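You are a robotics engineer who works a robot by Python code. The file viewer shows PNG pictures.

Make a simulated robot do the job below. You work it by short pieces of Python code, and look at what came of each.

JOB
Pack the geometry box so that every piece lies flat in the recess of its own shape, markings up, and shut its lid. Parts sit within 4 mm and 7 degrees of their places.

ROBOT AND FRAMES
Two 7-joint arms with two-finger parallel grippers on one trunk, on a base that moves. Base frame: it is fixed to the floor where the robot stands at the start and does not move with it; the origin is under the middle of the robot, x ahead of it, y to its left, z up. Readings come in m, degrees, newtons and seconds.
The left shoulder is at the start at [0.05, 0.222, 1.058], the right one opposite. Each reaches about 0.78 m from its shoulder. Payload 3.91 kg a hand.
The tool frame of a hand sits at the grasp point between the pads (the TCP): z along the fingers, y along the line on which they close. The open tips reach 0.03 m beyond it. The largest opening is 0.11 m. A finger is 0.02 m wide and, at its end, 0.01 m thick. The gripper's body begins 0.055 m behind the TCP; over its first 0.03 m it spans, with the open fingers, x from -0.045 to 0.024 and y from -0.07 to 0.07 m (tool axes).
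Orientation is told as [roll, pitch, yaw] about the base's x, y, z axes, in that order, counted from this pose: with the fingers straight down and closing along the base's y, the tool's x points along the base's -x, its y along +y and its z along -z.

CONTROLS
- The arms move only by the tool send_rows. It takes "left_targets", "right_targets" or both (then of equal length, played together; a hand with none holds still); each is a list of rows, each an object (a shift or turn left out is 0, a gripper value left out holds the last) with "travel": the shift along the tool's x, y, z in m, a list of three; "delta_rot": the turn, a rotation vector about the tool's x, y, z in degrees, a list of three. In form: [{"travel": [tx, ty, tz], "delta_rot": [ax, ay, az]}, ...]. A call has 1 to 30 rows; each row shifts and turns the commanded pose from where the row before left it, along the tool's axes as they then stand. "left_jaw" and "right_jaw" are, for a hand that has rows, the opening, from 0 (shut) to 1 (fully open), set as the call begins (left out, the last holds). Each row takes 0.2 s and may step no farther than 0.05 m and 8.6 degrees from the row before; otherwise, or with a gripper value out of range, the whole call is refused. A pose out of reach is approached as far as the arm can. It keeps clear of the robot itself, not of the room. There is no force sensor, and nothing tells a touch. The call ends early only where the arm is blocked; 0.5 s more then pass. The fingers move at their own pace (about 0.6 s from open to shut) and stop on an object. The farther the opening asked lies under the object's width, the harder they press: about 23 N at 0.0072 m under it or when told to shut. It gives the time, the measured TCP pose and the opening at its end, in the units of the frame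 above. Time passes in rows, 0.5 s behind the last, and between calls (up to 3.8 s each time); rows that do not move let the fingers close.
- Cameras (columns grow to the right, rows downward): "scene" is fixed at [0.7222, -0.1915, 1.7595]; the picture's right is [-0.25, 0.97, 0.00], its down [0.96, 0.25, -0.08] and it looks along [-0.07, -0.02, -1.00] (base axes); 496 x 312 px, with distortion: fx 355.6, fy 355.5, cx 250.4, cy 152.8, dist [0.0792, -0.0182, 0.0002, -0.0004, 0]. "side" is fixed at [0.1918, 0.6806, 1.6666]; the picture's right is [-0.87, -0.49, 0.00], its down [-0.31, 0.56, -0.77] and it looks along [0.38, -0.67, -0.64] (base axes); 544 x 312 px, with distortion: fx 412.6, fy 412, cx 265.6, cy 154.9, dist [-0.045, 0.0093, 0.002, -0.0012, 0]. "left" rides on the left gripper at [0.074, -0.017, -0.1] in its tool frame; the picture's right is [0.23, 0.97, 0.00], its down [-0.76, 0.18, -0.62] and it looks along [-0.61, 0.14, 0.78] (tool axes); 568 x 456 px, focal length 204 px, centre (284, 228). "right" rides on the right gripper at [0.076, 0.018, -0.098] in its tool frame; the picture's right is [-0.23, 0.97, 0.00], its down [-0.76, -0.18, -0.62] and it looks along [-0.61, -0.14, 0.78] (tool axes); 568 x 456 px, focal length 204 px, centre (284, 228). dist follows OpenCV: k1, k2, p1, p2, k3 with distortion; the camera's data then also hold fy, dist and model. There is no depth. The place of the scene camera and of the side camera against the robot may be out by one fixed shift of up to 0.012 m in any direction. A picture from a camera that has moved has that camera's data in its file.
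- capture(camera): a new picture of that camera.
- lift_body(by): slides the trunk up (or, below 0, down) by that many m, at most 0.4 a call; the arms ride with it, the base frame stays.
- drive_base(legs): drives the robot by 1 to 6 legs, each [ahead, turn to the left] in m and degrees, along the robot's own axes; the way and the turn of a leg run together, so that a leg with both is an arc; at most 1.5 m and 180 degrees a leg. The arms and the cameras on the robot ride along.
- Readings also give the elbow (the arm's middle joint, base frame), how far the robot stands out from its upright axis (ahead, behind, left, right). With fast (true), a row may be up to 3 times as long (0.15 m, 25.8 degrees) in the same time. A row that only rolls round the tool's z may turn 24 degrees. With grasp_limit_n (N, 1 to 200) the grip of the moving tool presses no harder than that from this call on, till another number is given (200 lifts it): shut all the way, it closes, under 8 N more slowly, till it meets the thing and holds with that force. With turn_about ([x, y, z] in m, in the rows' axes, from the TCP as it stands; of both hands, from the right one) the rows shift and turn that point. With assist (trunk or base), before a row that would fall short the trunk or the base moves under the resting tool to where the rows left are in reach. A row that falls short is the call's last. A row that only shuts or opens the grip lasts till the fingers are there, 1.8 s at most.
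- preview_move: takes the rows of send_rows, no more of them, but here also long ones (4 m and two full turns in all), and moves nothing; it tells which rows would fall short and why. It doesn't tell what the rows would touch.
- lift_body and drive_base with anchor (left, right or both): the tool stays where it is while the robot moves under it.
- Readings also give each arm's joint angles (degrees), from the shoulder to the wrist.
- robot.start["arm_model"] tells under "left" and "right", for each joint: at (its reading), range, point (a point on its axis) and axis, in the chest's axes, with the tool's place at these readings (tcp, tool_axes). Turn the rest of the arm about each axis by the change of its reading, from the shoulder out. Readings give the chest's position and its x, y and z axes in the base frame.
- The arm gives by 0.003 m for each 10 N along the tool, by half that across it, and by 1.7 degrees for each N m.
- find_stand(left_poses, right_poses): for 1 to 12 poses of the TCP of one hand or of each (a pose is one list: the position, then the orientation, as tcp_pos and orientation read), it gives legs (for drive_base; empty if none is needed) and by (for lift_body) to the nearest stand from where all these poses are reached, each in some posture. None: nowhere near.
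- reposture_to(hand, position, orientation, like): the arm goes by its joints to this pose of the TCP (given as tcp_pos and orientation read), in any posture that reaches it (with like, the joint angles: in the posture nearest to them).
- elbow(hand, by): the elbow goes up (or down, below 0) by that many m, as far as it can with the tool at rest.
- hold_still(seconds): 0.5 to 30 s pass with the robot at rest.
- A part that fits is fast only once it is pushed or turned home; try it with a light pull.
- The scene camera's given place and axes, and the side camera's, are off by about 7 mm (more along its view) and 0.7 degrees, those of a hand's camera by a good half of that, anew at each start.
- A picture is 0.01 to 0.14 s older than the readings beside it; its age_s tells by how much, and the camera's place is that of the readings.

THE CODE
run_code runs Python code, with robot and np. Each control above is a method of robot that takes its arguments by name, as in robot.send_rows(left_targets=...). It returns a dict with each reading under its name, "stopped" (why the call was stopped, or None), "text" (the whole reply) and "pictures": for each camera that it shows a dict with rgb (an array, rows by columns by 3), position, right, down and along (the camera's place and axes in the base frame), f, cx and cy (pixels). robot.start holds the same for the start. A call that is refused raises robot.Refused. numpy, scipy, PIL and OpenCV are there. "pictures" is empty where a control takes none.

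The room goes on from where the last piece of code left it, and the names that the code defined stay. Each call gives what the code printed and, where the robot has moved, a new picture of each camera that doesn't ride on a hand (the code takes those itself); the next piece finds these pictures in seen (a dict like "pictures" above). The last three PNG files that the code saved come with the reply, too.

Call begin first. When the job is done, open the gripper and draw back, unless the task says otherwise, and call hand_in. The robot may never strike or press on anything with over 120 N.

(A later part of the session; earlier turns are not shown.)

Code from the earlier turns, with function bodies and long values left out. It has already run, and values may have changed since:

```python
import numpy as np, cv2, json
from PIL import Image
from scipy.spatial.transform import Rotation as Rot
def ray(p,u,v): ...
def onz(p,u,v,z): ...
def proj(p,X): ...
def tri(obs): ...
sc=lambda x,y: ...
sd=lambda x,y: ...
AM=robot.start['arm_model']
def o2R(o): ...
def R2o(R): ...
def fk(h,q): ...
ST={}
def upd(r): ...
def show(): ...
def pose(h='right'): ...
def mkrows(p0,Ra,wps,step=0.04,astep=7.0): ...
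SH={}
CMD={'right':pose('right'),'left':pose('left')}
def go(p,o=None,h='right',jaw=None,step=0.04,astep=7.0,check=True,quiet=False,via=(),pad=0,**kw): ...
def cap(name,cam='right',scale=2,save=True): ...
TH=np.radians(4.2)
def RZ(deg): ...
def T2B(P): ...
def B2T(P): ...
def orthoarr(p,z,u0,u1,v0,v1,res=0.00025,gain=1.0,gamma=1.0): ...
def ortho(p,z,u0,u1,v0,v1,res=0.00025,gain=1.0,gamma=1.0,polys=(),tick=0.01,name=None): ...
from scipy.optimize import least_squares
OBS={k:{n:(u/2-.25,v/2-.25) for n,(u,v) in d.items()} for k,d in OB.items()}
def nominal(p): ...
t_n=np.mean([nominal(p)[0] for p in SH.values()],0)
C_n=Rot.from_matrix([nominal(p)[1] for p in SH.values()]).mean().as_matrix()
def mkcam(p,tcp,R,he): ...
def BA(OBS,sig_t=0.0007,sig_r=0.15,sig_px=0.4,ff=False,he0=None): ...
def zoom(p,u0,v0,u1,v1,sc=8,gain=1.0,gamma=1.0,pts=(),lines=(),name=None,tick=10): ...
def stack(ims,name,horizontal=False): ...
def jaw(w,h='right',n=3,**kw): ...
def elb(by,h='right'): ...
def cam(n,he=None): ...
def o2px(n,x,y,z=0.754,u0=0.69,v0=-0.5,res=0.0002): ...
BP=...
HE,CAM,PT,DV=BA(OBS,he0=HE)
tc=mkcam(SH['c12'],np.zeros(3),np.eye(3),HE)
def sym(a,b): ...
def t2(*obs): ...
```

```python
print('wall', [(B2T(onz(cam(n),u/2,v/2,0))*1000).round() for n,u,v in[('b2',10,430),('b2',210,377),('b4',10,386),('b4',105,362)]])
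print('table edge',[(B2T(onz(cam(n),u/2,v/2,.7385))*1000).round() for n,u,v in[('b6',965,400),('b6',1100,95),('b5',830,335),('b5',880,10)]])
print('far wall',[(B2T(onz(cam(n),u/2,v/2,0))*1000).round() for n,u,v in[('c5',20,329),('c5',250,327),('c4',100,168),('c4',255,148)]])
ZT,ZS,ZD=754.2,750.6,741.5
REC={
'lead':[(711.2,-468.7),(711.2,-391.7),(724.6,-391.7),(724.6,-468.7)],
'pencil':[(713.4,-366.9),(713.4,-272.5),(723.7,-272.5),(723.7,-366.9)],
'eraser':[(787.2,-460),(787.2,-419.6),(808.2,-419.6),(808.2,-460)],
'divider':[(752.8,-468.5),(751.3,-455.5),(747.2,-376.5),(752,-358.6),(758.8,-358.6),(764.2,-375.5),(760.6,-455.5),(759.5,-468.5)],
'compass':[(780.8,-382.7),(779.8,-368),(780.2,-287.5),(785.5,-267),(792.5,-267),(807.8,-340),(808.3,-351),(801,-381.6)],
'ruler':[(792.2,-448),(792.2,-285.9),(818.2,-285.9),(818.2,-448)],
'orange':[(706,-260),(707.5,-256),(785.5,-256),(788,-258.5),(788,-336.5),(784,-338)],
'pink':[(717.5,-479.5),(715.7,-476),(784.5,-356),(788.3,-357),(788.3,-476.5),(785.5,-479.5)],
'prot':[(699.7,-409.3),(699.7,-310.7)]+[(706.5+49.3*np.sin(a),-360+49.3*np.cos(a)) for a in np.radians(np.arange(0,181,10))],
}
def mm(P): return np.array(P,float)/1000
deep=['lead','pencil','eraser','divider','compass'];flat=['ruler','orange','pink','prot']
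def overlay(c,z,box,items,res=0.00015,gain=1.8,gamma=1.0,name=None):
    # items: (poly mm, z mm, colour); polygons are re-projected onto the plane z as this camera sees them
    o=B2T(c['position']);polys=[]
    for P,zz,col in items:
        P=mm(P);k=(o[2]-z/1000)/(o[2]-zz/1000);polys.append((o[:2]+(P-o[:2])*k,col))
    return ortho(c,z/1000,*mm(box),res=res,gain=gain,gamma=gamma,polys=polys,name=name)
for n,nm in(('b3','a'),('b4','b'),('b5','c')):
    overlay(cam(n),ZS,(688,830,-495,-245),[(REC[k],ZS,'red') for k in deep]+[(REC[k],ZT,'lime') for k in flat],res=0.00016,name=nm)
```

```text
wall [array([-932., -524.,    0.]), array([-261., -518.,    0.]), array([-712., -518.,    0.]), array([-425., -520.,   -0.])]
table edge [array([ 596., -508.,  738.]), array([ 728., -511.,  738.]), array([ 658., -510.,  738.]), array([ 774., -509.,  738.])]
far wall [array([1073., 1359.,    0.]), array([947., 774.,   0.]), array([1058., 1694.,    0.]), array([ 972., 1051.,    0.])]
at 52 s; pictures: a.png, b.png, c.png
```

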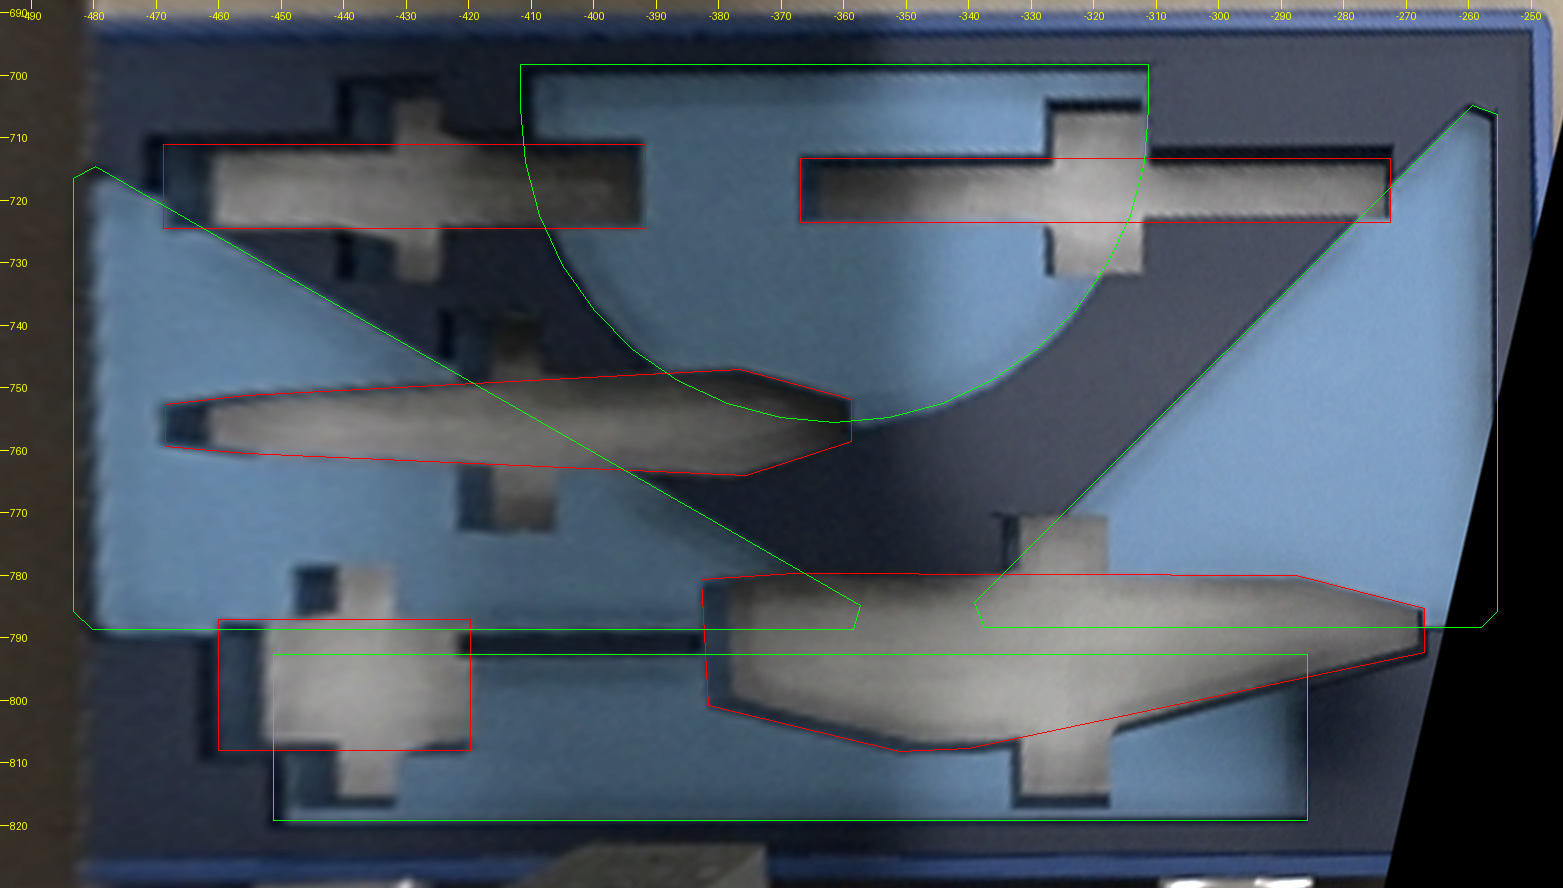

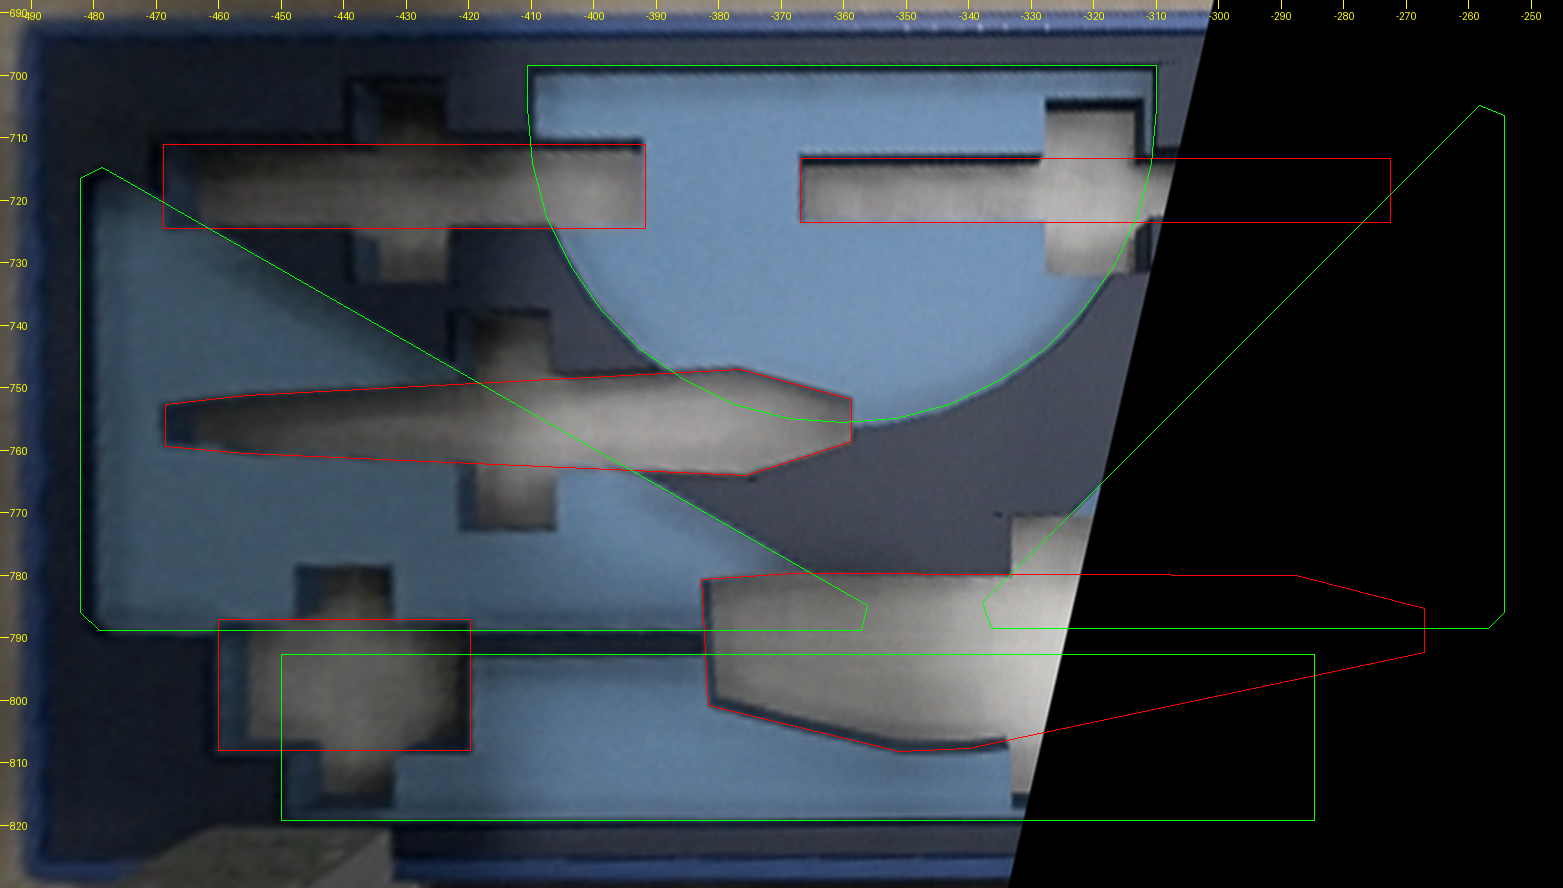

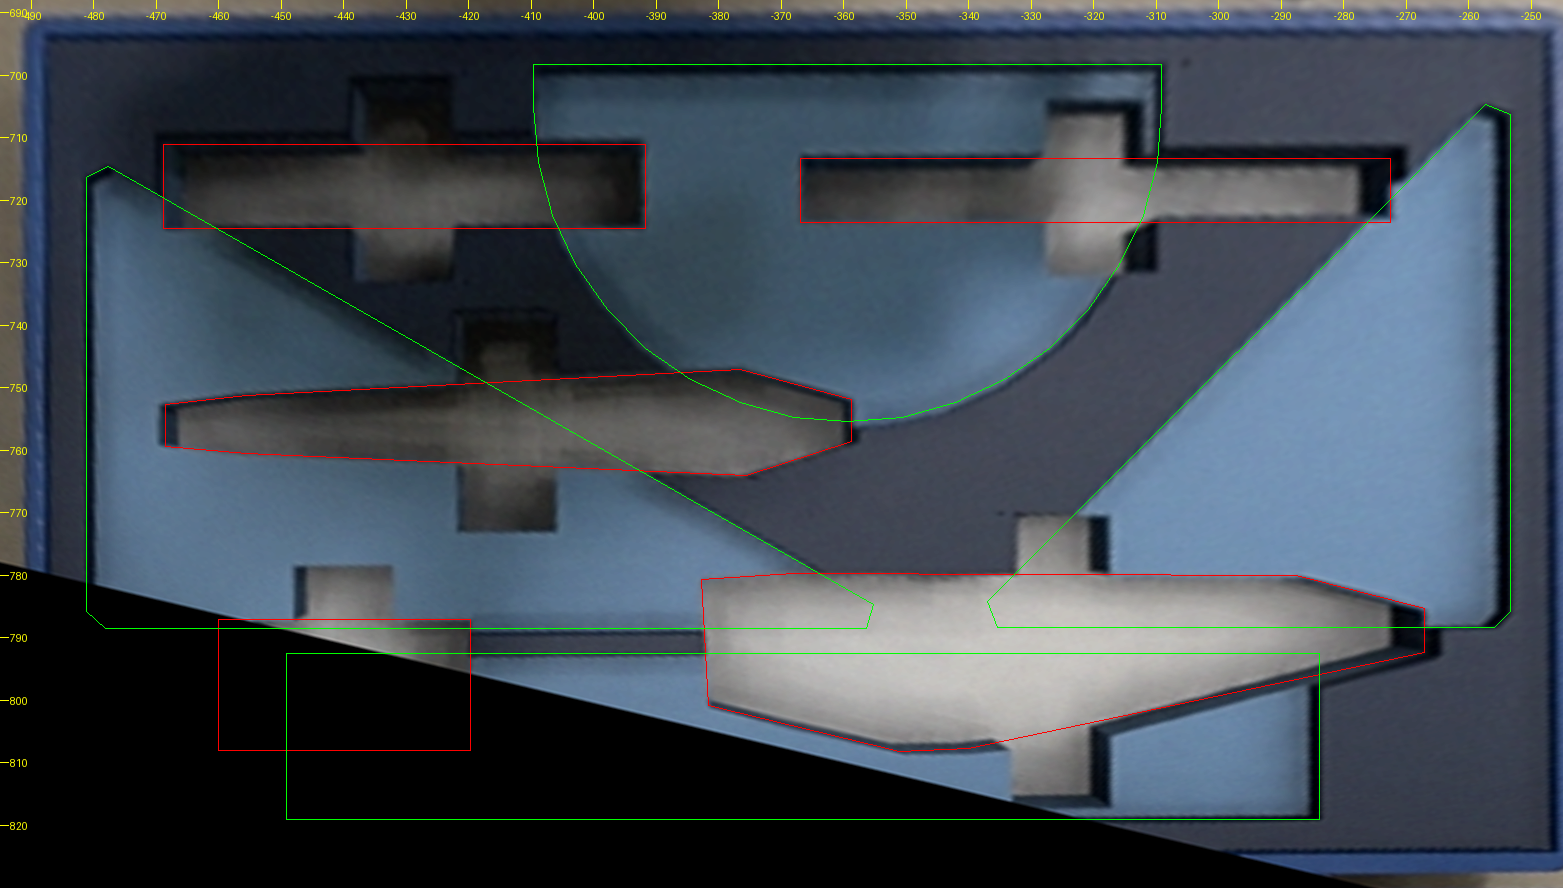

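```python
from scipy import ndimage as ndi
def rect(u0,u1,v0,v1): return [(u0,v0),(u0,v1),(u1,v1),(u1,v0)]
REC['lead']=rect(710.3,724.7,-468.7,-391.7);REC['pencil']=rect(712.7,723.7,-366.9,-272.5);REC['eraser']=rect(787,808.7,-459.8,-419.4)
REC['compass']=[(780.8,-382.7),(779.8,-368),(780.2,-287.5),(785.5,-267),(792.5,-267),(808.3,-335),(808.6,-351),(801.2,-381.6)]
NOT=[rect(701.5,733.3,-437.7,-421.9),rect(703.8,732.1,-327.6,-311.9),rect(738,773,-421.7,-405.9),rect(778.6,817.1,-447.7,-432),rect(770.5,817,-333.2,-317.5)]
def inside(P,q): return cv2.pointPolygonTest(np.array(P,np.float32),(float(q[0]),float(q[1])),True)
def samples(P,step=2.5,margin=1.5,closed=True):
    P=np.array(P,float);A=0.5*np.sum(P[:,0]*np.roll(P[:,1],-1)-P[:,1]*np.roll(P[:,0],-1));out=[]
    for i in range(len(P)):
        a,b=P[i],P[(i+1)%len(P)];L=np.linalg.norm(b-a)
        if L<2*margin: continue
        t=(b-a)/L;n=np.array([t[1],-t[0]])*np.sign(A)
        k=int((L-2*margin)//step)+1
        for s in (np.linspace(margin,L-margin,k) if k>1 else [L/2]): out.append((a+t*s,n,i))
    return out
def boxsamples():
    D=[REC[k] for k in deep]+NOT;F=[REC[k] for k in flat];S=[]
    blue=lambda q: max(inside(P,q) for P in F)>1.2 and max(inside(P,q) for P in D)<-1.2
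    for j,P in enumerate(D):
        for q,n,i in samples(P):
            if blue(q+2*n): S.append((q,-n,'d',(j,i)))
    for j,P in enumerate(F):
        for q,n,i in samples(P):
            if blue(q-2*n): S.append((q,n,'f',(20+j,i)))
    return S   # normal points from light blue to the other side
BS=boxsamples();print(len(BS))
def profile(c,q,n,z,rng=3.0,ds=0.1,tw=1.0):
    s=np.arange(-rng,rng+1e-6,ds);t=np.array([-n[1],n[0]]);w=np.linspace(-tw,tw,5)
    Q=q[None,None]+s[:,None,None]*n+w[None,:,None]*t
    X=np.concatenate([Q.reshape(-1,2),np.full((len(s)*5,1),z)],1)/1000
    uv=proj(c,T2B(X)).astype(np.float32)
    H,W=c['rgb'].shape[:2]
    if uv[:,0].min()<2 or uv[:,1].min()<2 or uv[:,0].max()>W-3 or uv[:,1].max()>H-3: return s,None
    if 'f32' not in c: c['f32']=c['rgb'].astype(np.float32)
    v=cv2.remap(c['f32'],uv[:,0].reshape(len(s),5),uv[:,1].reshape(len(s),5),cv2.INTER_CUBIC).mean(1)
    return s,v
def findbox(c,rng=3.0,skip=(),zsig=0.7,verbose=True,ret=False):
    o=B2T(c['position'])*1000;M=[]
    for q,n,kind,idn in BS:
        if any(inside(P,q)>-2 for P in skip): continue
        facing=np.dot(o[:2]-q,n)   # >0: camera is on the non-blue side
        z=ZS if kind=='d' or facing<0 else ZT
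        s,v=profile(c,q,n,z,rng+1)
        if v is None: continue
        f=v[:,2]-v[:,0]; g=-ndi.gaussian_filter1d(f,4,order=1)*10
        m=np.abs(s)<=rng;i=np.argmax(np.where(m,g,-1e9))
        a=v[max(i-10,0)]
        if g[i]<5 or abs(s[i])>rng-.15 or (a[2]-a[0])<0.3*a[2] or a[2]-a[0]<18: continue
        M.append((q,n,z,s[i],idn))
    c0=np.array([760,-370.])
    A=np.array([[n[0],n[1],n[0]*-(q[1]-c0[1])+n[1]*(q[0]-c0[0]),np.dot(n,q-o[:2])/(o[2]-z)] for q,n,z,d,_ in M]);b=np.array([m[3] for m in M])
    r=least_squares(lambda x:np.r_[(A@x-b)/0.25,x[3]/zsig*3],np.zeros(4),loss='cauchy',x_scale=[1,1,.01,1])
    x=r.x;res=A@x-b
    if verbose: print('box seen at offset du,dv %.2f %.2f rot %.2f dz %.2f  n %d mad %.2f'%(x[0],x[1],np.degrees(x[2]),x[3],len(b),np.median(np.abs(res))))
    # corrected camera: move the camera the other way
    Rc=RZ(-np.degrees(x[2]));C0=T2B(np.r_[c0,0]/1000);sh=T2B([x[0],x[1],x[3]])/1000
    q=dict(c);q['position']=Rc@(c['position']-sh-C0)+C0
    for k in('right','down','along'): q[k]=Rc@c[k]
    q['corr']=(Rc,sh,C0)
    return (q,M,res) if ret else q
ER={}
for n in('b2','b3','b4','b5','b6'):
    q,M,res=findbox(cam(n),ret=True)
    for m,r_ in zip(M,res): ER.setdefault(m[4],{}).setdefault(n,[]).append(-r_)
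for k in sorted(ER):
    print(k,{n:(round(float(np.median(v)),2),len(v)) for n,v in ER[k].items()})
```

```text
536
box seen at offset du,dv 0.05 -0.31 rot -0.08 dz 0.50  n 182 mad 0.30
box seen at offset du,dv 0.04 -0.40 rot 0.02 dz 0.27  n 277 mad 0.30
box seen at offset du,dv 0.23 0.07 rot -0.16 dz 1.36  n 243 mad 0.33
box seen at offset du,dv 0.10 -0.11 rot 0.04 dz 0.72  n 302 mad 0.17
box seen at offset du,dv -0.13 -0.07 rot -0.04 dz 0.03  n 239 mad 0.19
(0, 0) {'b2': (0.18, 2), 'b4': (0.66, 6), 'b5': (0.4, 4), 'b6': (0.51, 6)}
(0, 1) {'b2': (-0.17, 1), 'b3': (-0.06, 3), 'b4': (0.09, 5), 'b5': (0.27, 2), 'b6': (0.25, 5)}
(0, 2) {'b2': (-1.24, 2), 'b3': (0.21, 4), 'b4': (0.09, 5), 'b6': (-0.06, 9)}
(0, 3) {'b6': (0.57, 1)}
(1, 0) {'b2': (0.54, 4), 'b3': (0.64, 14), 'b4': (0.45, 15), 'b5': (0.83, 6), 'b6': (0.61, 9)}
(1, 1) {'b2': (-0.11, 2), 'b3': (-0.09, 2), 'b5': (0.39, 2), 'b6': (0.37, 1)}
(1, 2) {'b2': (0.22, 7), 'b3': (0.28, 16), 'b4': (0.31, 15), 'b5': (0.11, 17), 'b6': (0.19, 16)}
(1, 3) {'b4': (0.03, 4), 'b5': (0.02, 3)}
(2, 0) {'b2': (0.05, 5), 'b3': (0.2, 7), 'b4': (0.0, 3), 'b5': (0.09, 4)}
(2, 1) {'b4': (0.04, 3)}
(2, 2) {'b2': (1.4, 3), 'b3': (0.73, 3)}
(3, 0) {'b2': (0.36, 3), 'b3': (0.12, 4), 'b4': (-0.1, 2), 'b5': (-0.16, 5), 'b6': (0.01, 5)}
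(3, 1) {'b2': (-0.44, 6), 'b3': (0.08, 9), 'b4': (-0.4, 9), 'b5': (-0.07, 6), 'b6': (-0.02, 17)}
(3, 2) {'b2': (-0.39, 2), 'b3': (-0.16, 6), 'b4': (-0.36, 5), 'b5': (0.07, 7), 'b6': (-0.19, 7)}
(3, 3) {'b3': (-0.3, 1), 'b4': (0.13, 1), 'b5': (0.53, 1), 'b6': (0.03, 1)}
(3, 5) {'b2': (0.02, 15), 'b3': (-0.06, 10), 'b4': (0.17, 9), 'b5': (0.01, 18), 'b6': (-0.15, 14)}
(3, 6) {'b2': (0.91, 3), 'b3': (0.27, 4), 'b4': (0.36, 1), 'b5': (0.16, 5)}
(3, 7) {'b6': (-0.51, 1)}
(4, 0) {'b4': (-0.46, 2), 'b5': (-0.35, 4)}
(4, 1) {'b2': (0.13, 10), 'b3': (0.15, 11), 'b5': (0.01, 11), 'b6': (0.27, 11)}
(4, 2) {'b2': (-0.04, 7), 'b3': (-0.04, 8), 'b5': (0.1, 8), 'b6': (0.09, 8)}
(4, 4) {'b2': (-0.66, 11), 'b3': (-0.91, 10), 'b5': (-0.77, 11)}
(4, 5) {'b2': (0.91, 1), 'b3': (1.09, 5), 'b4': (1.54, 2), 'b5': (1.54, 3)}
(4, 6) {'b2': (1.91, 1), 'b4': (1.4, 11)}
(4, 7) {'b4': (1.08, 4), 'b5': (-0.05, 5)}
(6, 0) {'b3': (0.46, 5), 'b4': (0.32, 5), 'b5': (1.08, 1)}
(6, 2) {'b3': (-0.11, 2), 'b4': (0.18, 3), 'b5': (-0.17, 3)}
(6, 3) {'b3': (0.77, 6), 'b4': (-0.52, 6), 'b5': (-0.13, 5), 'b6': (0.58, 6)}
(7, 1) {'b3': (-0.57, 2), 'b4': (-0.25, 3), 'b5': (0.06, 3), 'b6': (0.01, 3)}
(7, 2) {'b2': (0.08, 4), 'b3': (0.27, 3), 'b4': (0.53, 5), 'b5': (0.1, 6)}
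(7, 3) {'b5': (0.6, 4), 'b6': (-0.21, 3)}
(8, 0) {'b2': (-0.42, 3), 'b3': (-0.29, 5), 'b4': (-0.1, 2), 'b5': (-0.24, 6)}
(8, 1) {'b2': (-1.34, 1), 'b3': (-1.0, 2), 'b5': (-0.23, 3)}
(8, 3) {'b5': (0.24, 2)}
(9, 0) {'b3': (-0.04, 1), 'b5': (0.13, 1), 'b6': (0.19, 1)}
(9, 1) {'b2': (-0.04, 7), 'b3': (-0.48, 8), 'b5': (0.13, 7), 'b6': (0.12, 3)}
(9, 3) {'b3': (1.15, 3), 'b5': (-0.17, 2)}
(20, 0) {'b2': (-0.19, 7), 'b4': (0.23, 8), 'b5': (0.01, 10)}
(20, 1) {'b2': (0.22, 6), 'b5': (0.15, 6), 'b6': (0.09, 1)}
(20, 2) {'b2': (0.49, 12), 'b3': (0.5, 19), 'b4': (0.38, 33), 'b5': (-0.04, 7)}
(21, 0) {'b3': (-0.03, 1)}
(21, 1) {'b2': (-0.13, 13), 'b3': (-0.14, 10), 'b5': (0.19, 22), 'b6': (0.32, 8)}
(21, 2) {'b5': (0.02, 1), 'b6': (0.49, 1)}
(21, 3) {'b2': (0.21, 1), 'b5': (0.2, 3), 'b6': (0.45, 3)}
(21, 5) {'b2': (0.34, 21), 'b3': (0.21, 29), 'b5': (0.45, 30), 'b6': (0.2, 27)}
(22, 0) {'b6': (-0.22, 1)}
(22, 1) {'b2': (0.85, 7), 'b3': (0.69, 8), 'b4': (0.77, 7), 'b5': (0.36, 6), 'b6': (0.22, 31)}
(22, 3) {'b2': (0.68, 2), 'b3': (1.09, 5), 'b4': (0.26, 4), 'b5': (0.55, 14)}
(22, 4) {'b3': (1.16, 1)}
(22, 5) {'b2': (-0.08, 12), 'b3': (0.02, 19), 'b5': (-0.04, 22), 'b6': (0.02, 15)}
(23, 0) {'b3': (-0.05, 17), 'b4': (-0.03, 38), 'b6': (-0.35, 10)}
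(23, 5) {'b3': (0.88, 2), 'b4': (0.08, 2), 'b5': (0.5, 2)}
(23, 6) {'b3': (0.93, 3), 'b4': (0.41, 3), 'b5': (0.72, 3)}
(23, 7) {'b3': (0.86, 3), 'b4': (0.25, 3), 'b5': (0.73, 3)}
(23, 8) {'b3': (0.89, 3), 'b4': (0.38, 2), 'b5': (0.75, 3)}
(23, 9) {'b3': (0.9, 3), 'b4': (0.5, 3), 'b5': (0.55, 3), 'b6': (0.73, 1)}
(23, 10) {'b4': (0.59, 2), 'b5': (0.86, 2), 'b6': (1.13, 2)}
(23, 14) {'b2': (-0.06, 1), 'b4': (0.53, 2), 'b6': (0.63, 2)}
(23, 15) {'b4': (0.32, 3), 'b6': (0.66, 3)}
(23, 16) {'b4': (0.33, 3), 'b6': (0.64, 3)}
(23, 17) {'b4': (0.38, 2), 'b6': (0.36, 2)}
(23, 19) {'b4': (0.21, 1), 'b6': (-0.03, 1)}
(23, 20) {'b4': (-0.0, 1), 'b6': (-0.14, 1)}
at 52 s; pictures: none, as the robot has not moved
```

```python
def chest():
    return np.array(ST['chest position']),np.array(ST['chest axes']).T
def fkw(h,q):
    c,A=chest();p,R,pts=fk(h,q);return c+A@p,A@R,c+pts@A.T
def ik(h,p,R,q0,ez=None):
    lo,hi=np.array(AM[h]['range']).T
    def f(q):
        a,B,pts=fkw(h,q)
        r=[(a-p)*1000,Rot.from_matrix(B@R.T).as_rotvec(degrees=True)*3,(q-np.array(q0))*0.002]
        if ez is not None: r.append([(pts[3][2]-ez)*100])
        return np.concatenate(r)
    s=least_squares(f,np.clip(q0,lo+3,hi-3),bounds=(lo+2,hi-2))
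    return s.x.round(1),round(float(np.abs(s.fun[:6]).max()),2),fkw(h,s.x)[2][3].round(3)
go([0.72,-0.05,0.95],[0,0,-86])
q,e,el=ik('right',np.array([0.72,-0.05,0.95]),o2R([0,0,-86]),[-5,130,-22,113,-49,42,-47],ez=1.27);print(q,e,el)
q0=np.array(ST['right_joint angles'])
for t in np.linspace(0,1,6):
    a,B,pts=fkw('right',q0+(q-q0)*t);print(a.round(3),R2o(B).round(0),pts[3].round(3))
```

```text
r [0.7162, -0.0506, 0.9528] [0.3, 0.1, -85.9] err [-3.8 -0.6  2.8] [ 0.1 -0.3  0.1] w 0.11 q [-38.7, 84.8, 59.2, 121.1, -83.0, 109.3, -21.2] elb [0.6166, -0.305, 1.0437] cz 1.0583
[  5.9 136.5 -20.9 120.1 -50.9  60.7 -41.5] 0.0 [ 0.551 -0.245  1.27 ]
[ 0.716 -0.05   0.953] [  0.   0. -86.] [ 0.616 -0.304  1.044]
[ 0.699 -0.005  0.945] [ -3.   1. -75.] [ 0.636 -0.28   1.086]
[0.686 0.014 0.937] [ -5.   0. -70.] [ 0.64  -0.262  1.134]
[0.685 0.011 0.932] [ -7.  -1. -70.] [ 0.626 -0.25   1.184]
[ 0.698 -0.011  0.935] [ -5.  -1. -76.] [ 0.596 -0.244  1.231]
[ 0.72 -0.05  0.95] [ -0.  -0. -86.] [ 0.551 -0.245  1.27 ]
at 53 s; pictures: scene, side
```

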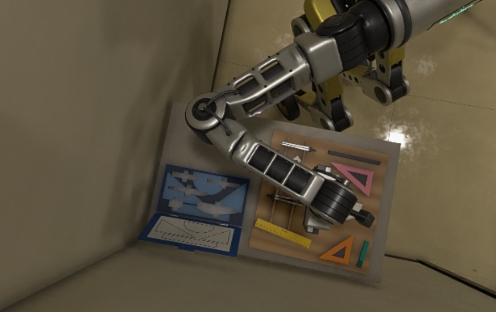

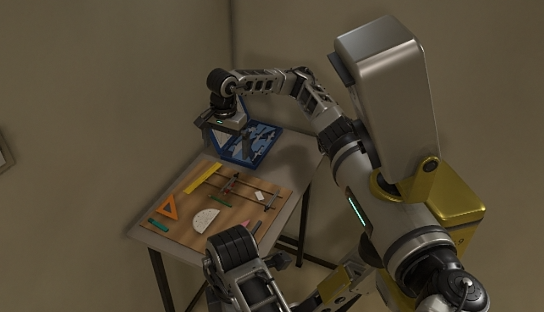

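```python
r=upd(robot.reposture_to(hand='right',position=[0.72,-0.05,0.95],orientation=[0,0,-86],like=[float(x) for x in q]));show()
CMD['right']=(np.array([0.72,-0.05,0.95]),o2R([0,0,-86]))
_go=go
def go(p,o=None,h='right',K=0.3,**kw):
    r=_go(p,o,h,**kw)
    pm,Rm=pose(h);e=pm-CMD[h][0]
    k=K if np.linalg.norm(e)<0.0025 or K==0 else 0.7
    CMD[h]=(CMD[h][0]+k*e,CMD[h][1])
    return r
def TR(yaw,roll=0,pitch=0): return o2R([roll,pitch,yaw+np.degrees(TH)])
def tgo(u,v,z,yaw=None,R=None,**kw):
    # finger-tip midpoint in the table frame, mm
    if R is None: R=CMD['right'][1] if yaw is None else TR(yaw)
    return go(T2B([u,v,z])/1000-R[:,2]*0.03,R,**kw)
def tip(p,R): return B2T(p+R[:,2]*0.03)*1000
def snap(n,save=False):
    p=cap(n,save=save)
    C=np.stack([p['right'],p['down'],p['along']],1)
    R=Rot.from_matrix([p['R'],C@C_n.T]).mean().as_matrix()
    t=(p['tcp']+(p['position']-R@t_n)+p['cmd'][0])/3
    c=mkcam(p,t,R,HE);c['tcp']=t;c['R']=R;CAM[n]=c
    return c
tgo(724,-68,790,yaw=-7.5,jaw=0.03/0.11)
c=snap('p1');print(tip(c['tcp'],c['R']))
overlay(c,748,(660,790,-110,-30),[],res=0.00012,gain=1.5,name='a')
overlay(cam('c6'),748,(660,790,-110,-30),[],res=0.00012,gain=1.5,name='b')
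stack([Image.open('a.png'),Image.open('b.png')],'a',True);import os;os.remove('b.png')
```

```text
{'stopped': None, 'clock': 55.9, 'right_tcp_pos': [0.7205, -0.0498, 0.9502], 'right_orientation': [-0.2, 0.2, -85.9], 'right_grip_width': 0.11, 'right_joint angles': [7.2, 134.2, -20.4, 119.9, -52.7, 62.7, -40.1], 'right_elbow': [0.5552, -0.2524, 1.2626], 'robot x, y, heading': [0.2167, 0.0362, 44.4], 'chest position': [0.2144, 0.0297, 1.0581]}
r [0.7265, -0.0142, 0.8196] [0.0, 0.2, -3.4] err [-0.5  0.6 -0.4] [ 0.   0.2 -0.1] w 0.0301 q [-20.9, 112.2, -2.3, 118.5, -81.6, 59.2, -102.3] elb [0.6417, -0.2485, 1.1575] cz 1.0584
[723.70664098 -67.19766743 790.09952014]
at 59 s; pictures: scene, side, a.png
```

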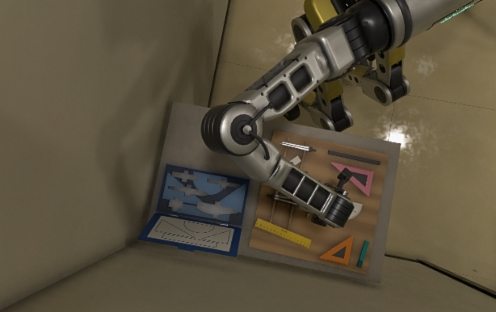

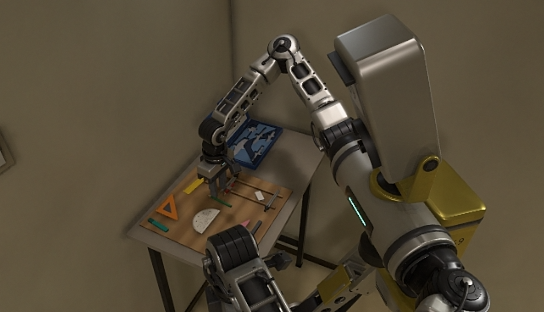

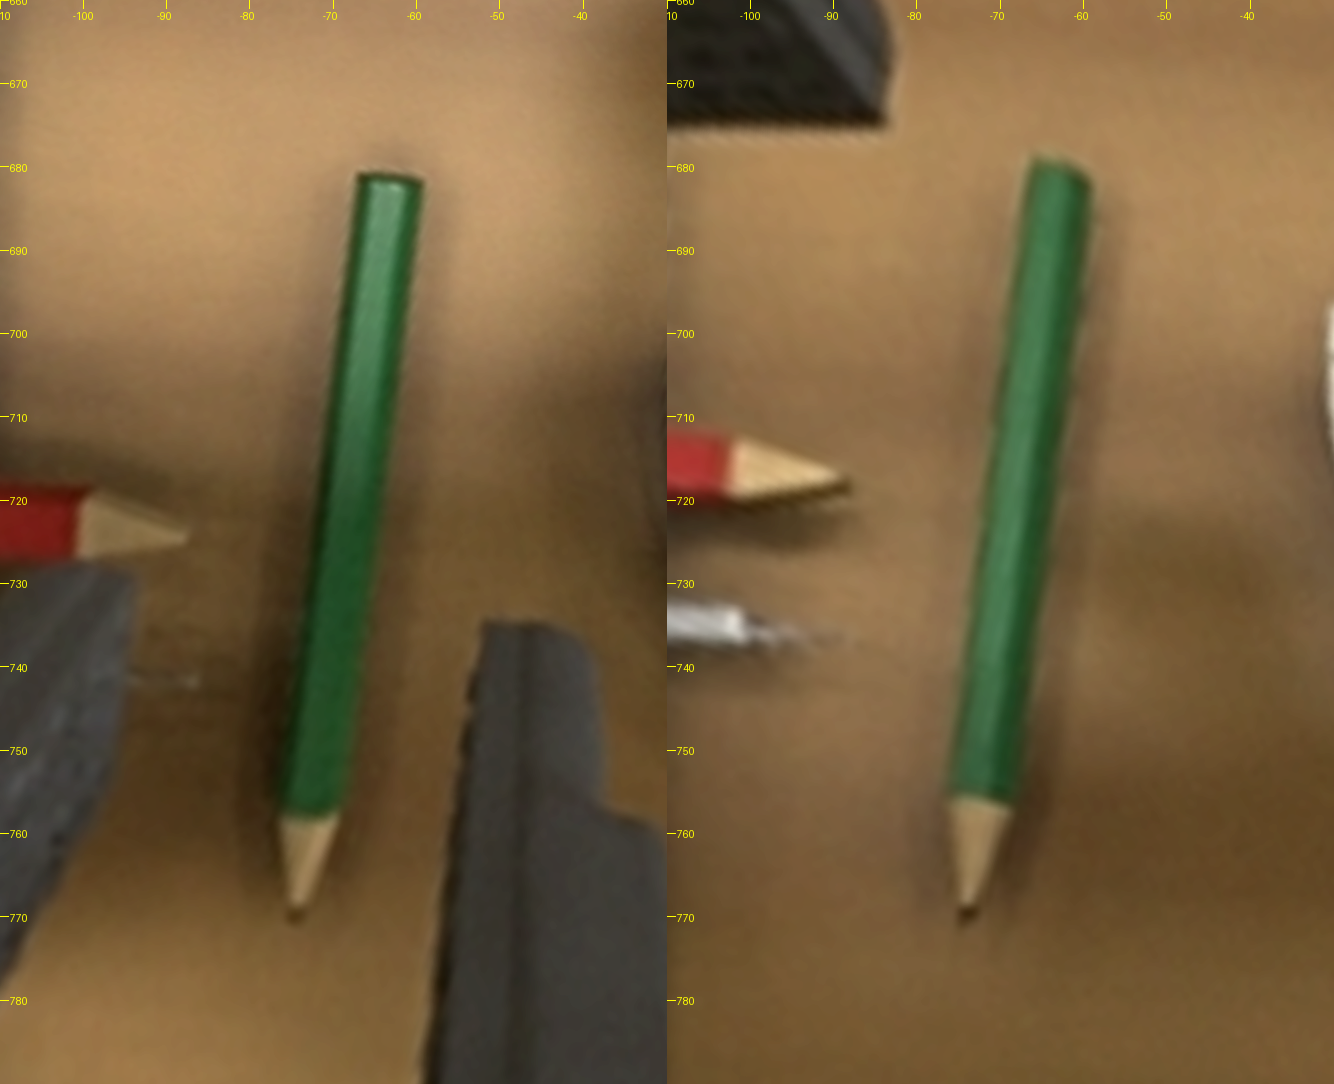

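```python
def turnto(yaw,**kw):
    # pure roll about the tool's z, from the present commanded yaw (unwrapped by joint 7's room)
    p,R=CMD['right'];cur=R2o(R)[2]-np.degrees(TH);j7=ST['right_joint angles'][6]
    d=(yaw-cur+180)%360-180
    opts=[x for x in(d-360,d,d+360) if abs(j7-x)<168]
    d=min(opts,key=abs) if kw.get('d') is None else kw['d']
    n=int(np.ceil(abs(d)/15))
    if n==0: return
    rows=[{'travel':[0,0,0],'delta_rot':[0,0,float(-d/n)]}]*n
    r=upd(robot.send_rows(right_targets=rows))
    CMD['right']=(p,R@Rot.from_rotvec([0,0,-d],degrees=True).as_matrix())
    print('turn',round(d,1),r['stopped'],ST['right_tcp_pos'],ST['right_orientation'],ST['right_joint angles'],ST['right_elbow'])
a=np.radians(-7.15);d=np.array([np.cos(a),np.sin(a)]);g=np.array([725.9,-68.65])-19*d;print(g)
tgo(*g,800)
turnto(-97);turnto(-187.15)
tgo(*g,765,yaw=-187.15,jaw=0.014/0.11)
c=snap('p2');print(tip(c['tcp'],c['R']))
def fingers(c,w=None):
    w=(c['w'] if w is None else w)/2;out=[]
    for s in(-1,1):
        P=np.array([[-.01,s*w,.03],[.01,s*w,.03],[.01,s*(w+.01),.03],[-.01,s*(w+.01),.03]])@c['R'].T+c['tcp']
        out.append(B2T(P)*1000)
    return out
overlay(c,748,(660,790,-110,-30),[(F[:,:2],748,'red') for F in fingers(c)],res=0.00012,gain=1.5,name='a')
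```

```text
[707.04774975 -66.28511935]
r [0.7109, -0.014, 0.8313] [-0.1, 0.0, -3.4] err [0.9 0.3 1.3] [-0.1  0.  -0.1] w 0.0301 q [-15.9, 112.8, -5.3, 122.4, -81.7, 60.1, -99.6] elb [0.6369, -0.2563, 1.1613] cz 1.0584
turn -89.5 None [0.7099, -0.0135, 0.8311] [-0.3, 0.0, -92.8] [-17.7, 119.2, -7.7, 122.5, -77.5, 53.3, -11.7] [0.6363, -0.2352, 1.1869]
turn -90.2 None [0.7095, -0.0138, 0.8309] [-0.1, 0.0, 176.8] [-20.9, 131.5, -12.4, 122.8, -67.4, 40.9, 73.5] [0.6255, -0.1916, 1.2319]
r [0.7093, -0.0137, 0.7946] [-0.1, -0.1, 177.1] err [-0.7  0.6 -0.4] [0.1 0.1 0. ] w 0.0137 q [-29.5, 131.1, -10.7, 121.5, -72.5, 35.4, 77.2] elb [0.644, -0.1758, 1.2139] cz 1.0582
[706.40376912 -65.90592096 764.94884515]
at 64 s; pictures: scene, side, a.png
```

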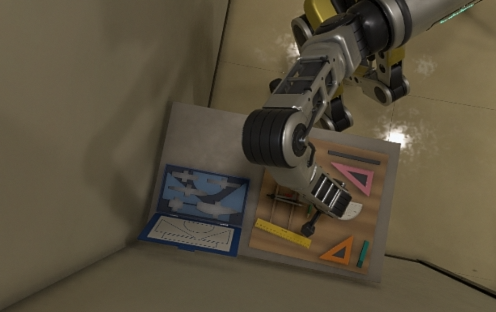

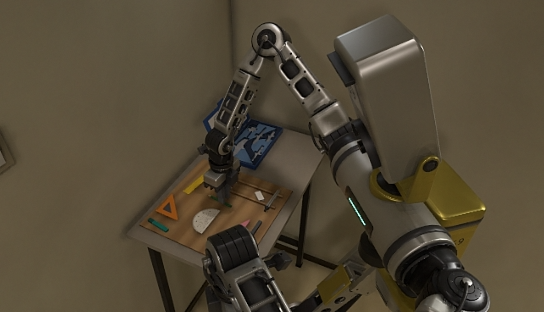

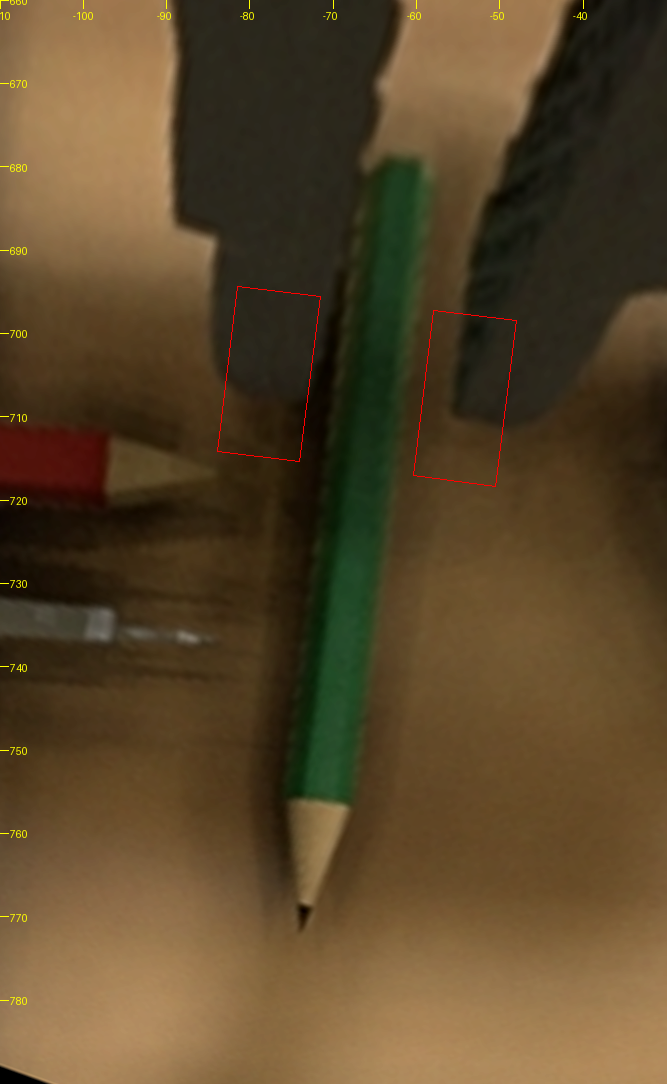

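```python
tgo(706.5,-65.7,745.8,step=0.01)
c=snap('p3');print(tip(c['tcp'],c['R']))
print(jaw(0,n=6,grasp_limit_n=10))
c=snap('p4')
tgo(706.5,-65.7,775,step=0.01)
c=snap('p5');print(tip(c['tcp'],c['R']))
stack([zoom(SH[n],230,20,340,260,sc=4,gain=1.8) for n in('p3','p4','p5')],'a',True)
```

```text
r [0.7088, -0.0144, 0.7736] [-0.1, -0.1, 177.1] err [-0.6 -0.6 -2.2] [0.1 0.1 0. ] w 0.0137 q [-35.0, 132.3, -9.6, 120.3, -74.1, 31.4, 79.2] elb [0.6564, -0.1572, 1.2089] cz 1.0583
[705.83742901 -65.85518426 745.01014338]
0.0078
r [0.7087, -0.013, 0.8066] [-0.1, -0.1, 177.1] err [-0.7  0.8  1.6] [0.1 0.1 0. ] w 0.0078 q [-27.2, 132.1, -11.4, 122.0, -70.1, 36.2, 75.6] elb [0.6395, -0.1791, 1.2237] cz 1.0583
[706.03334018 -65.0819441  775.8559125 ]
at 67 s; pictures: scene, side, a.png
```

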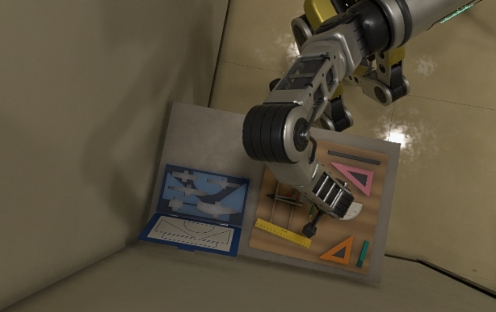

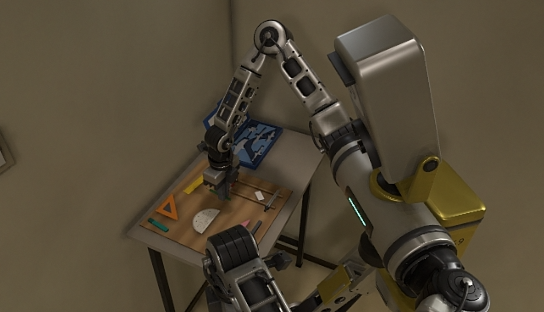

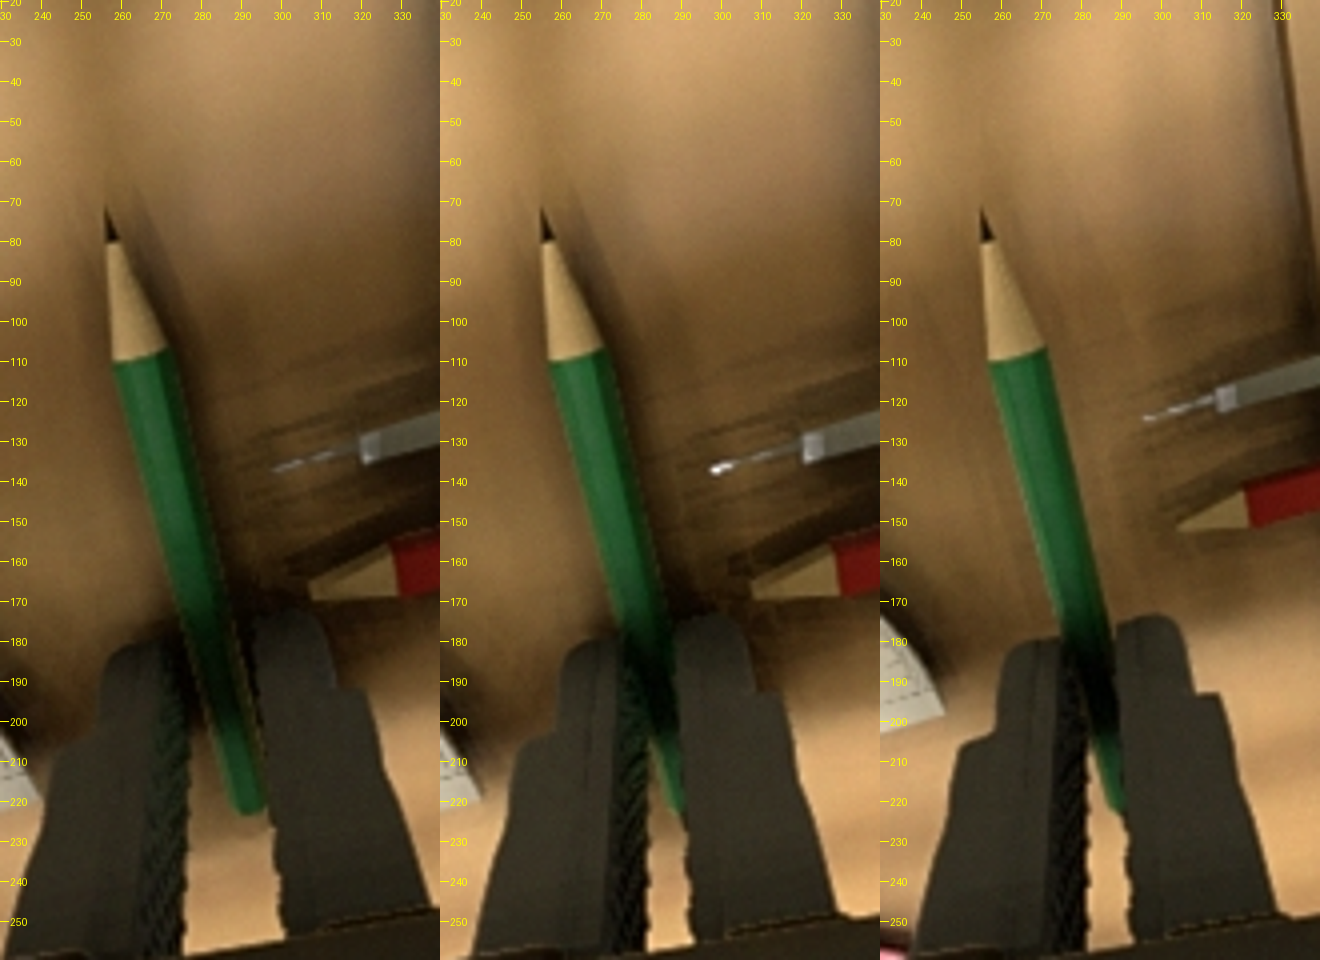

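```python
def go(p,o=None,h='right',K=0.15,**kw):
    r=_go(p,o,h,**kw)
    pm,Rm=pose(h);e=pm-CMD[h][0]
    k=K if np.linalg.norm(e)<0.0035 or K==0 else 0.6
    CMD[h]=(CMD[h][0]+k*e,CMD[h][1])
    return r
tc=mkcam(SH['c12'],np.zeros(3),np.eye(3),HE)
def intool(u,v,z): return (onz(tc,u,v,z/1000)*1000).round(1)
print(intool(255.2,71,27.4),intool(264,108,27.4),intool(291,223,23.9))
tgo(706.5,-65.7,800)
tgo(718.2,-338.7,800,yaw=-90)
tgo(718.2,-338.7,762,step=0.02)
c=snap('p6');c2=findbox(c,skip=[rect(700,740,-400,-260)])
def fixed(c,c2):
    Rc,sh,C0=c2['corr'];c2['tcp']=Rc@(c['tcp']-sh-C0)+C0;c2['R']=Rc@c['R'];return c2
c2=fixed(c,c2);print(tip(c2['tcp'],c2['R']),R2o(c2['R'])-[0,0,4.2])
for uv,z in(((255.2,71),27.4),((264,108),27.4),((291,223),23.9)): print(B2T(c2['tcp']+c2['R']@intool(*uv,z)/1000)*1000)
overlay(c2,764.6,(690,790,-400,-250),[(REC[k],ZS,'red') for k in deep]+[(REC['pencil'],764.6,'yellow')],res=0.00012,name='a')
```

```text
[66.6  0.7 27.4] [50.8  0.4 27.4] [-24.3  -0.6  23.9]
r [0.7088, -0.015, 0.8296] [-0.1, -0.1, 177.1] err [-0.6 -1.2 -0.4] [0.1 0.1 0. ] w 0.0078 q [-21.3, 132.3, -12.5, 122.9, -66.8, 40.2, 72.9] elb [0.6255, -0.1904, 1.2335] cz 1.0582
r [0.7408, -0.2848, 0.8312] [0.2, 0.0, -85.8] err [-0.3  0.4  1.2] [ 0.  -0.2  0. ] w 0.0078 q [33.5, 127.4, -77.6, 105.1, -62.7, 49.8, -78.2] elb [0.5196, -0.3315, 1.1987] cz 1.0583
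r [0.7415, -0.2843, 0.7925] [0.3, 0.0, -85.9] err [0.4 0.9 0.5] [ 0.  -0.3 -0.1] w 0.0078 q [32.0, 122.6, -81.0, 103.7, -65.1, 44.4, -76.4] elb [0.5378, -0.3296, 1.1813] cz 1.0583
box seen at offset du,dv 0.31 -0.09 rot 0.26 dz 2.12  n 174 mad 0.20
[ 718.63656884 -337.58021163  760.40565929] [ 2.87110427e-01 -4.56488202e-02 -9.03733986e+01]
[ 719.75756166 -270.9840498   762.95607182]
[ 719.35460341 -286.78175538  762.96715673]
[ 717.84769155 -361.87072109  766.52193451]
at 72 s; pictures: scene, side, a.png
```

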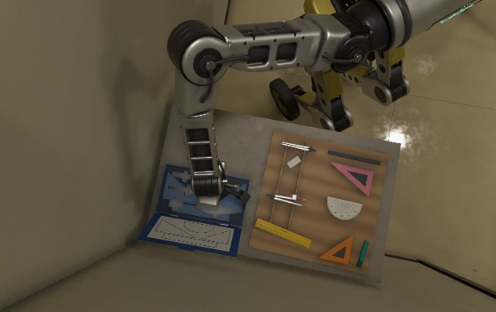

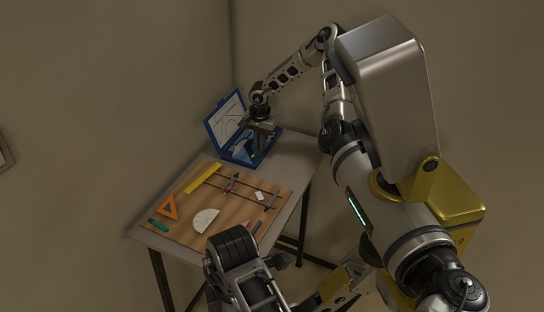

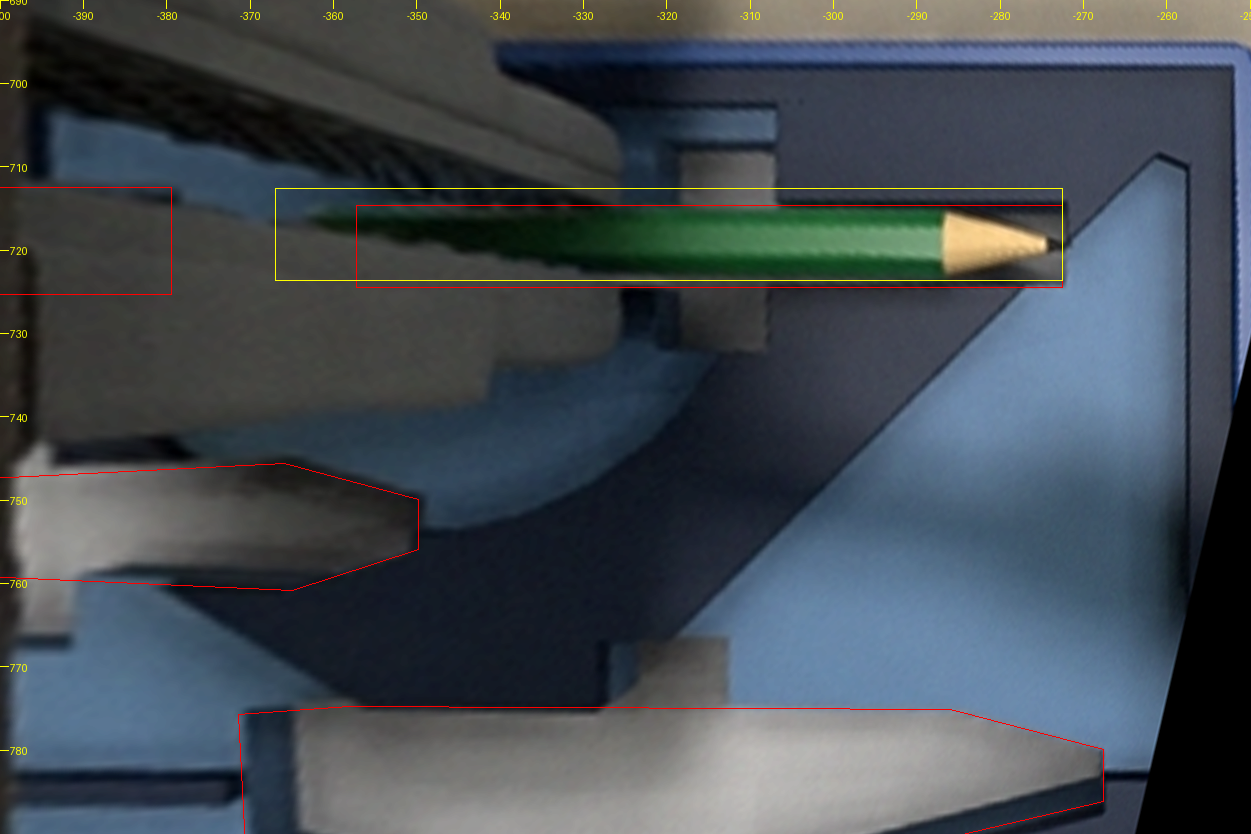

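```python
def rel(du=0,dv=0,dz=0,dyaw=0,step=0.01,quiet=True,**kw):
    p,R=CMD['right'];R1=RZ(dyaw)@R
    return go(p+R[:,2]*0.03+T2B([du,dv,dz])/1000-R1[:,2]*0.03,R1,K=0,step=step,quiet=quiet,**kw)
def look(n,skip=(),zsig=0.7,rng=3.0):
    c=snap(n);c2=fixed(c,findbox(c,skip=skip,zsig=zsig,rng=rng));CAM[n]=c2
    print('tip',tip(c2['tcp'],c2['R']).round(2),'ori',(R2o(c2['R'])-[0,0,4.2]).round(2),'| cmd',tip(*CMD['right']).round(2),'w',c['w'])
    return c2
def inT(c,Pt): return B2T(c['tcp']+np.array(Pt)/1000@c['R'].T)*1000
PEN=[intool(255.2,71,27.4),intool(264,108,27.4),intool(291,223,23.9)]
rel(-0.15,-3.2,-4.5,1.1)
c=look('p7',skip=[rect(700,740,-400,-260)]);print(inT(c,PEN).round(1))
overlay(c,759,(690,790,-400,-250),[(REC[k],ZS,'red') for k in deep]+[(REC['pencil'],759,'yellow')],res=0.00012,name='a')
```

```text
box seen at offset du,dv 0.53 -0.61 rot 0.26 dz 1.55  n 168 mad 0.20
tip [ 718.09 -340.66  756.22] ori [  0.14  -0.11 -89.33] | cmd [ 718.12 -341.77  757.57] w 0.0078
[[ 718.  -274.1  758.7]
 [ 717.9 -289.9  758.7]
 [ 717.8 -365.   762.4]]
at 73 s; pictures: scene, side, a.png
```

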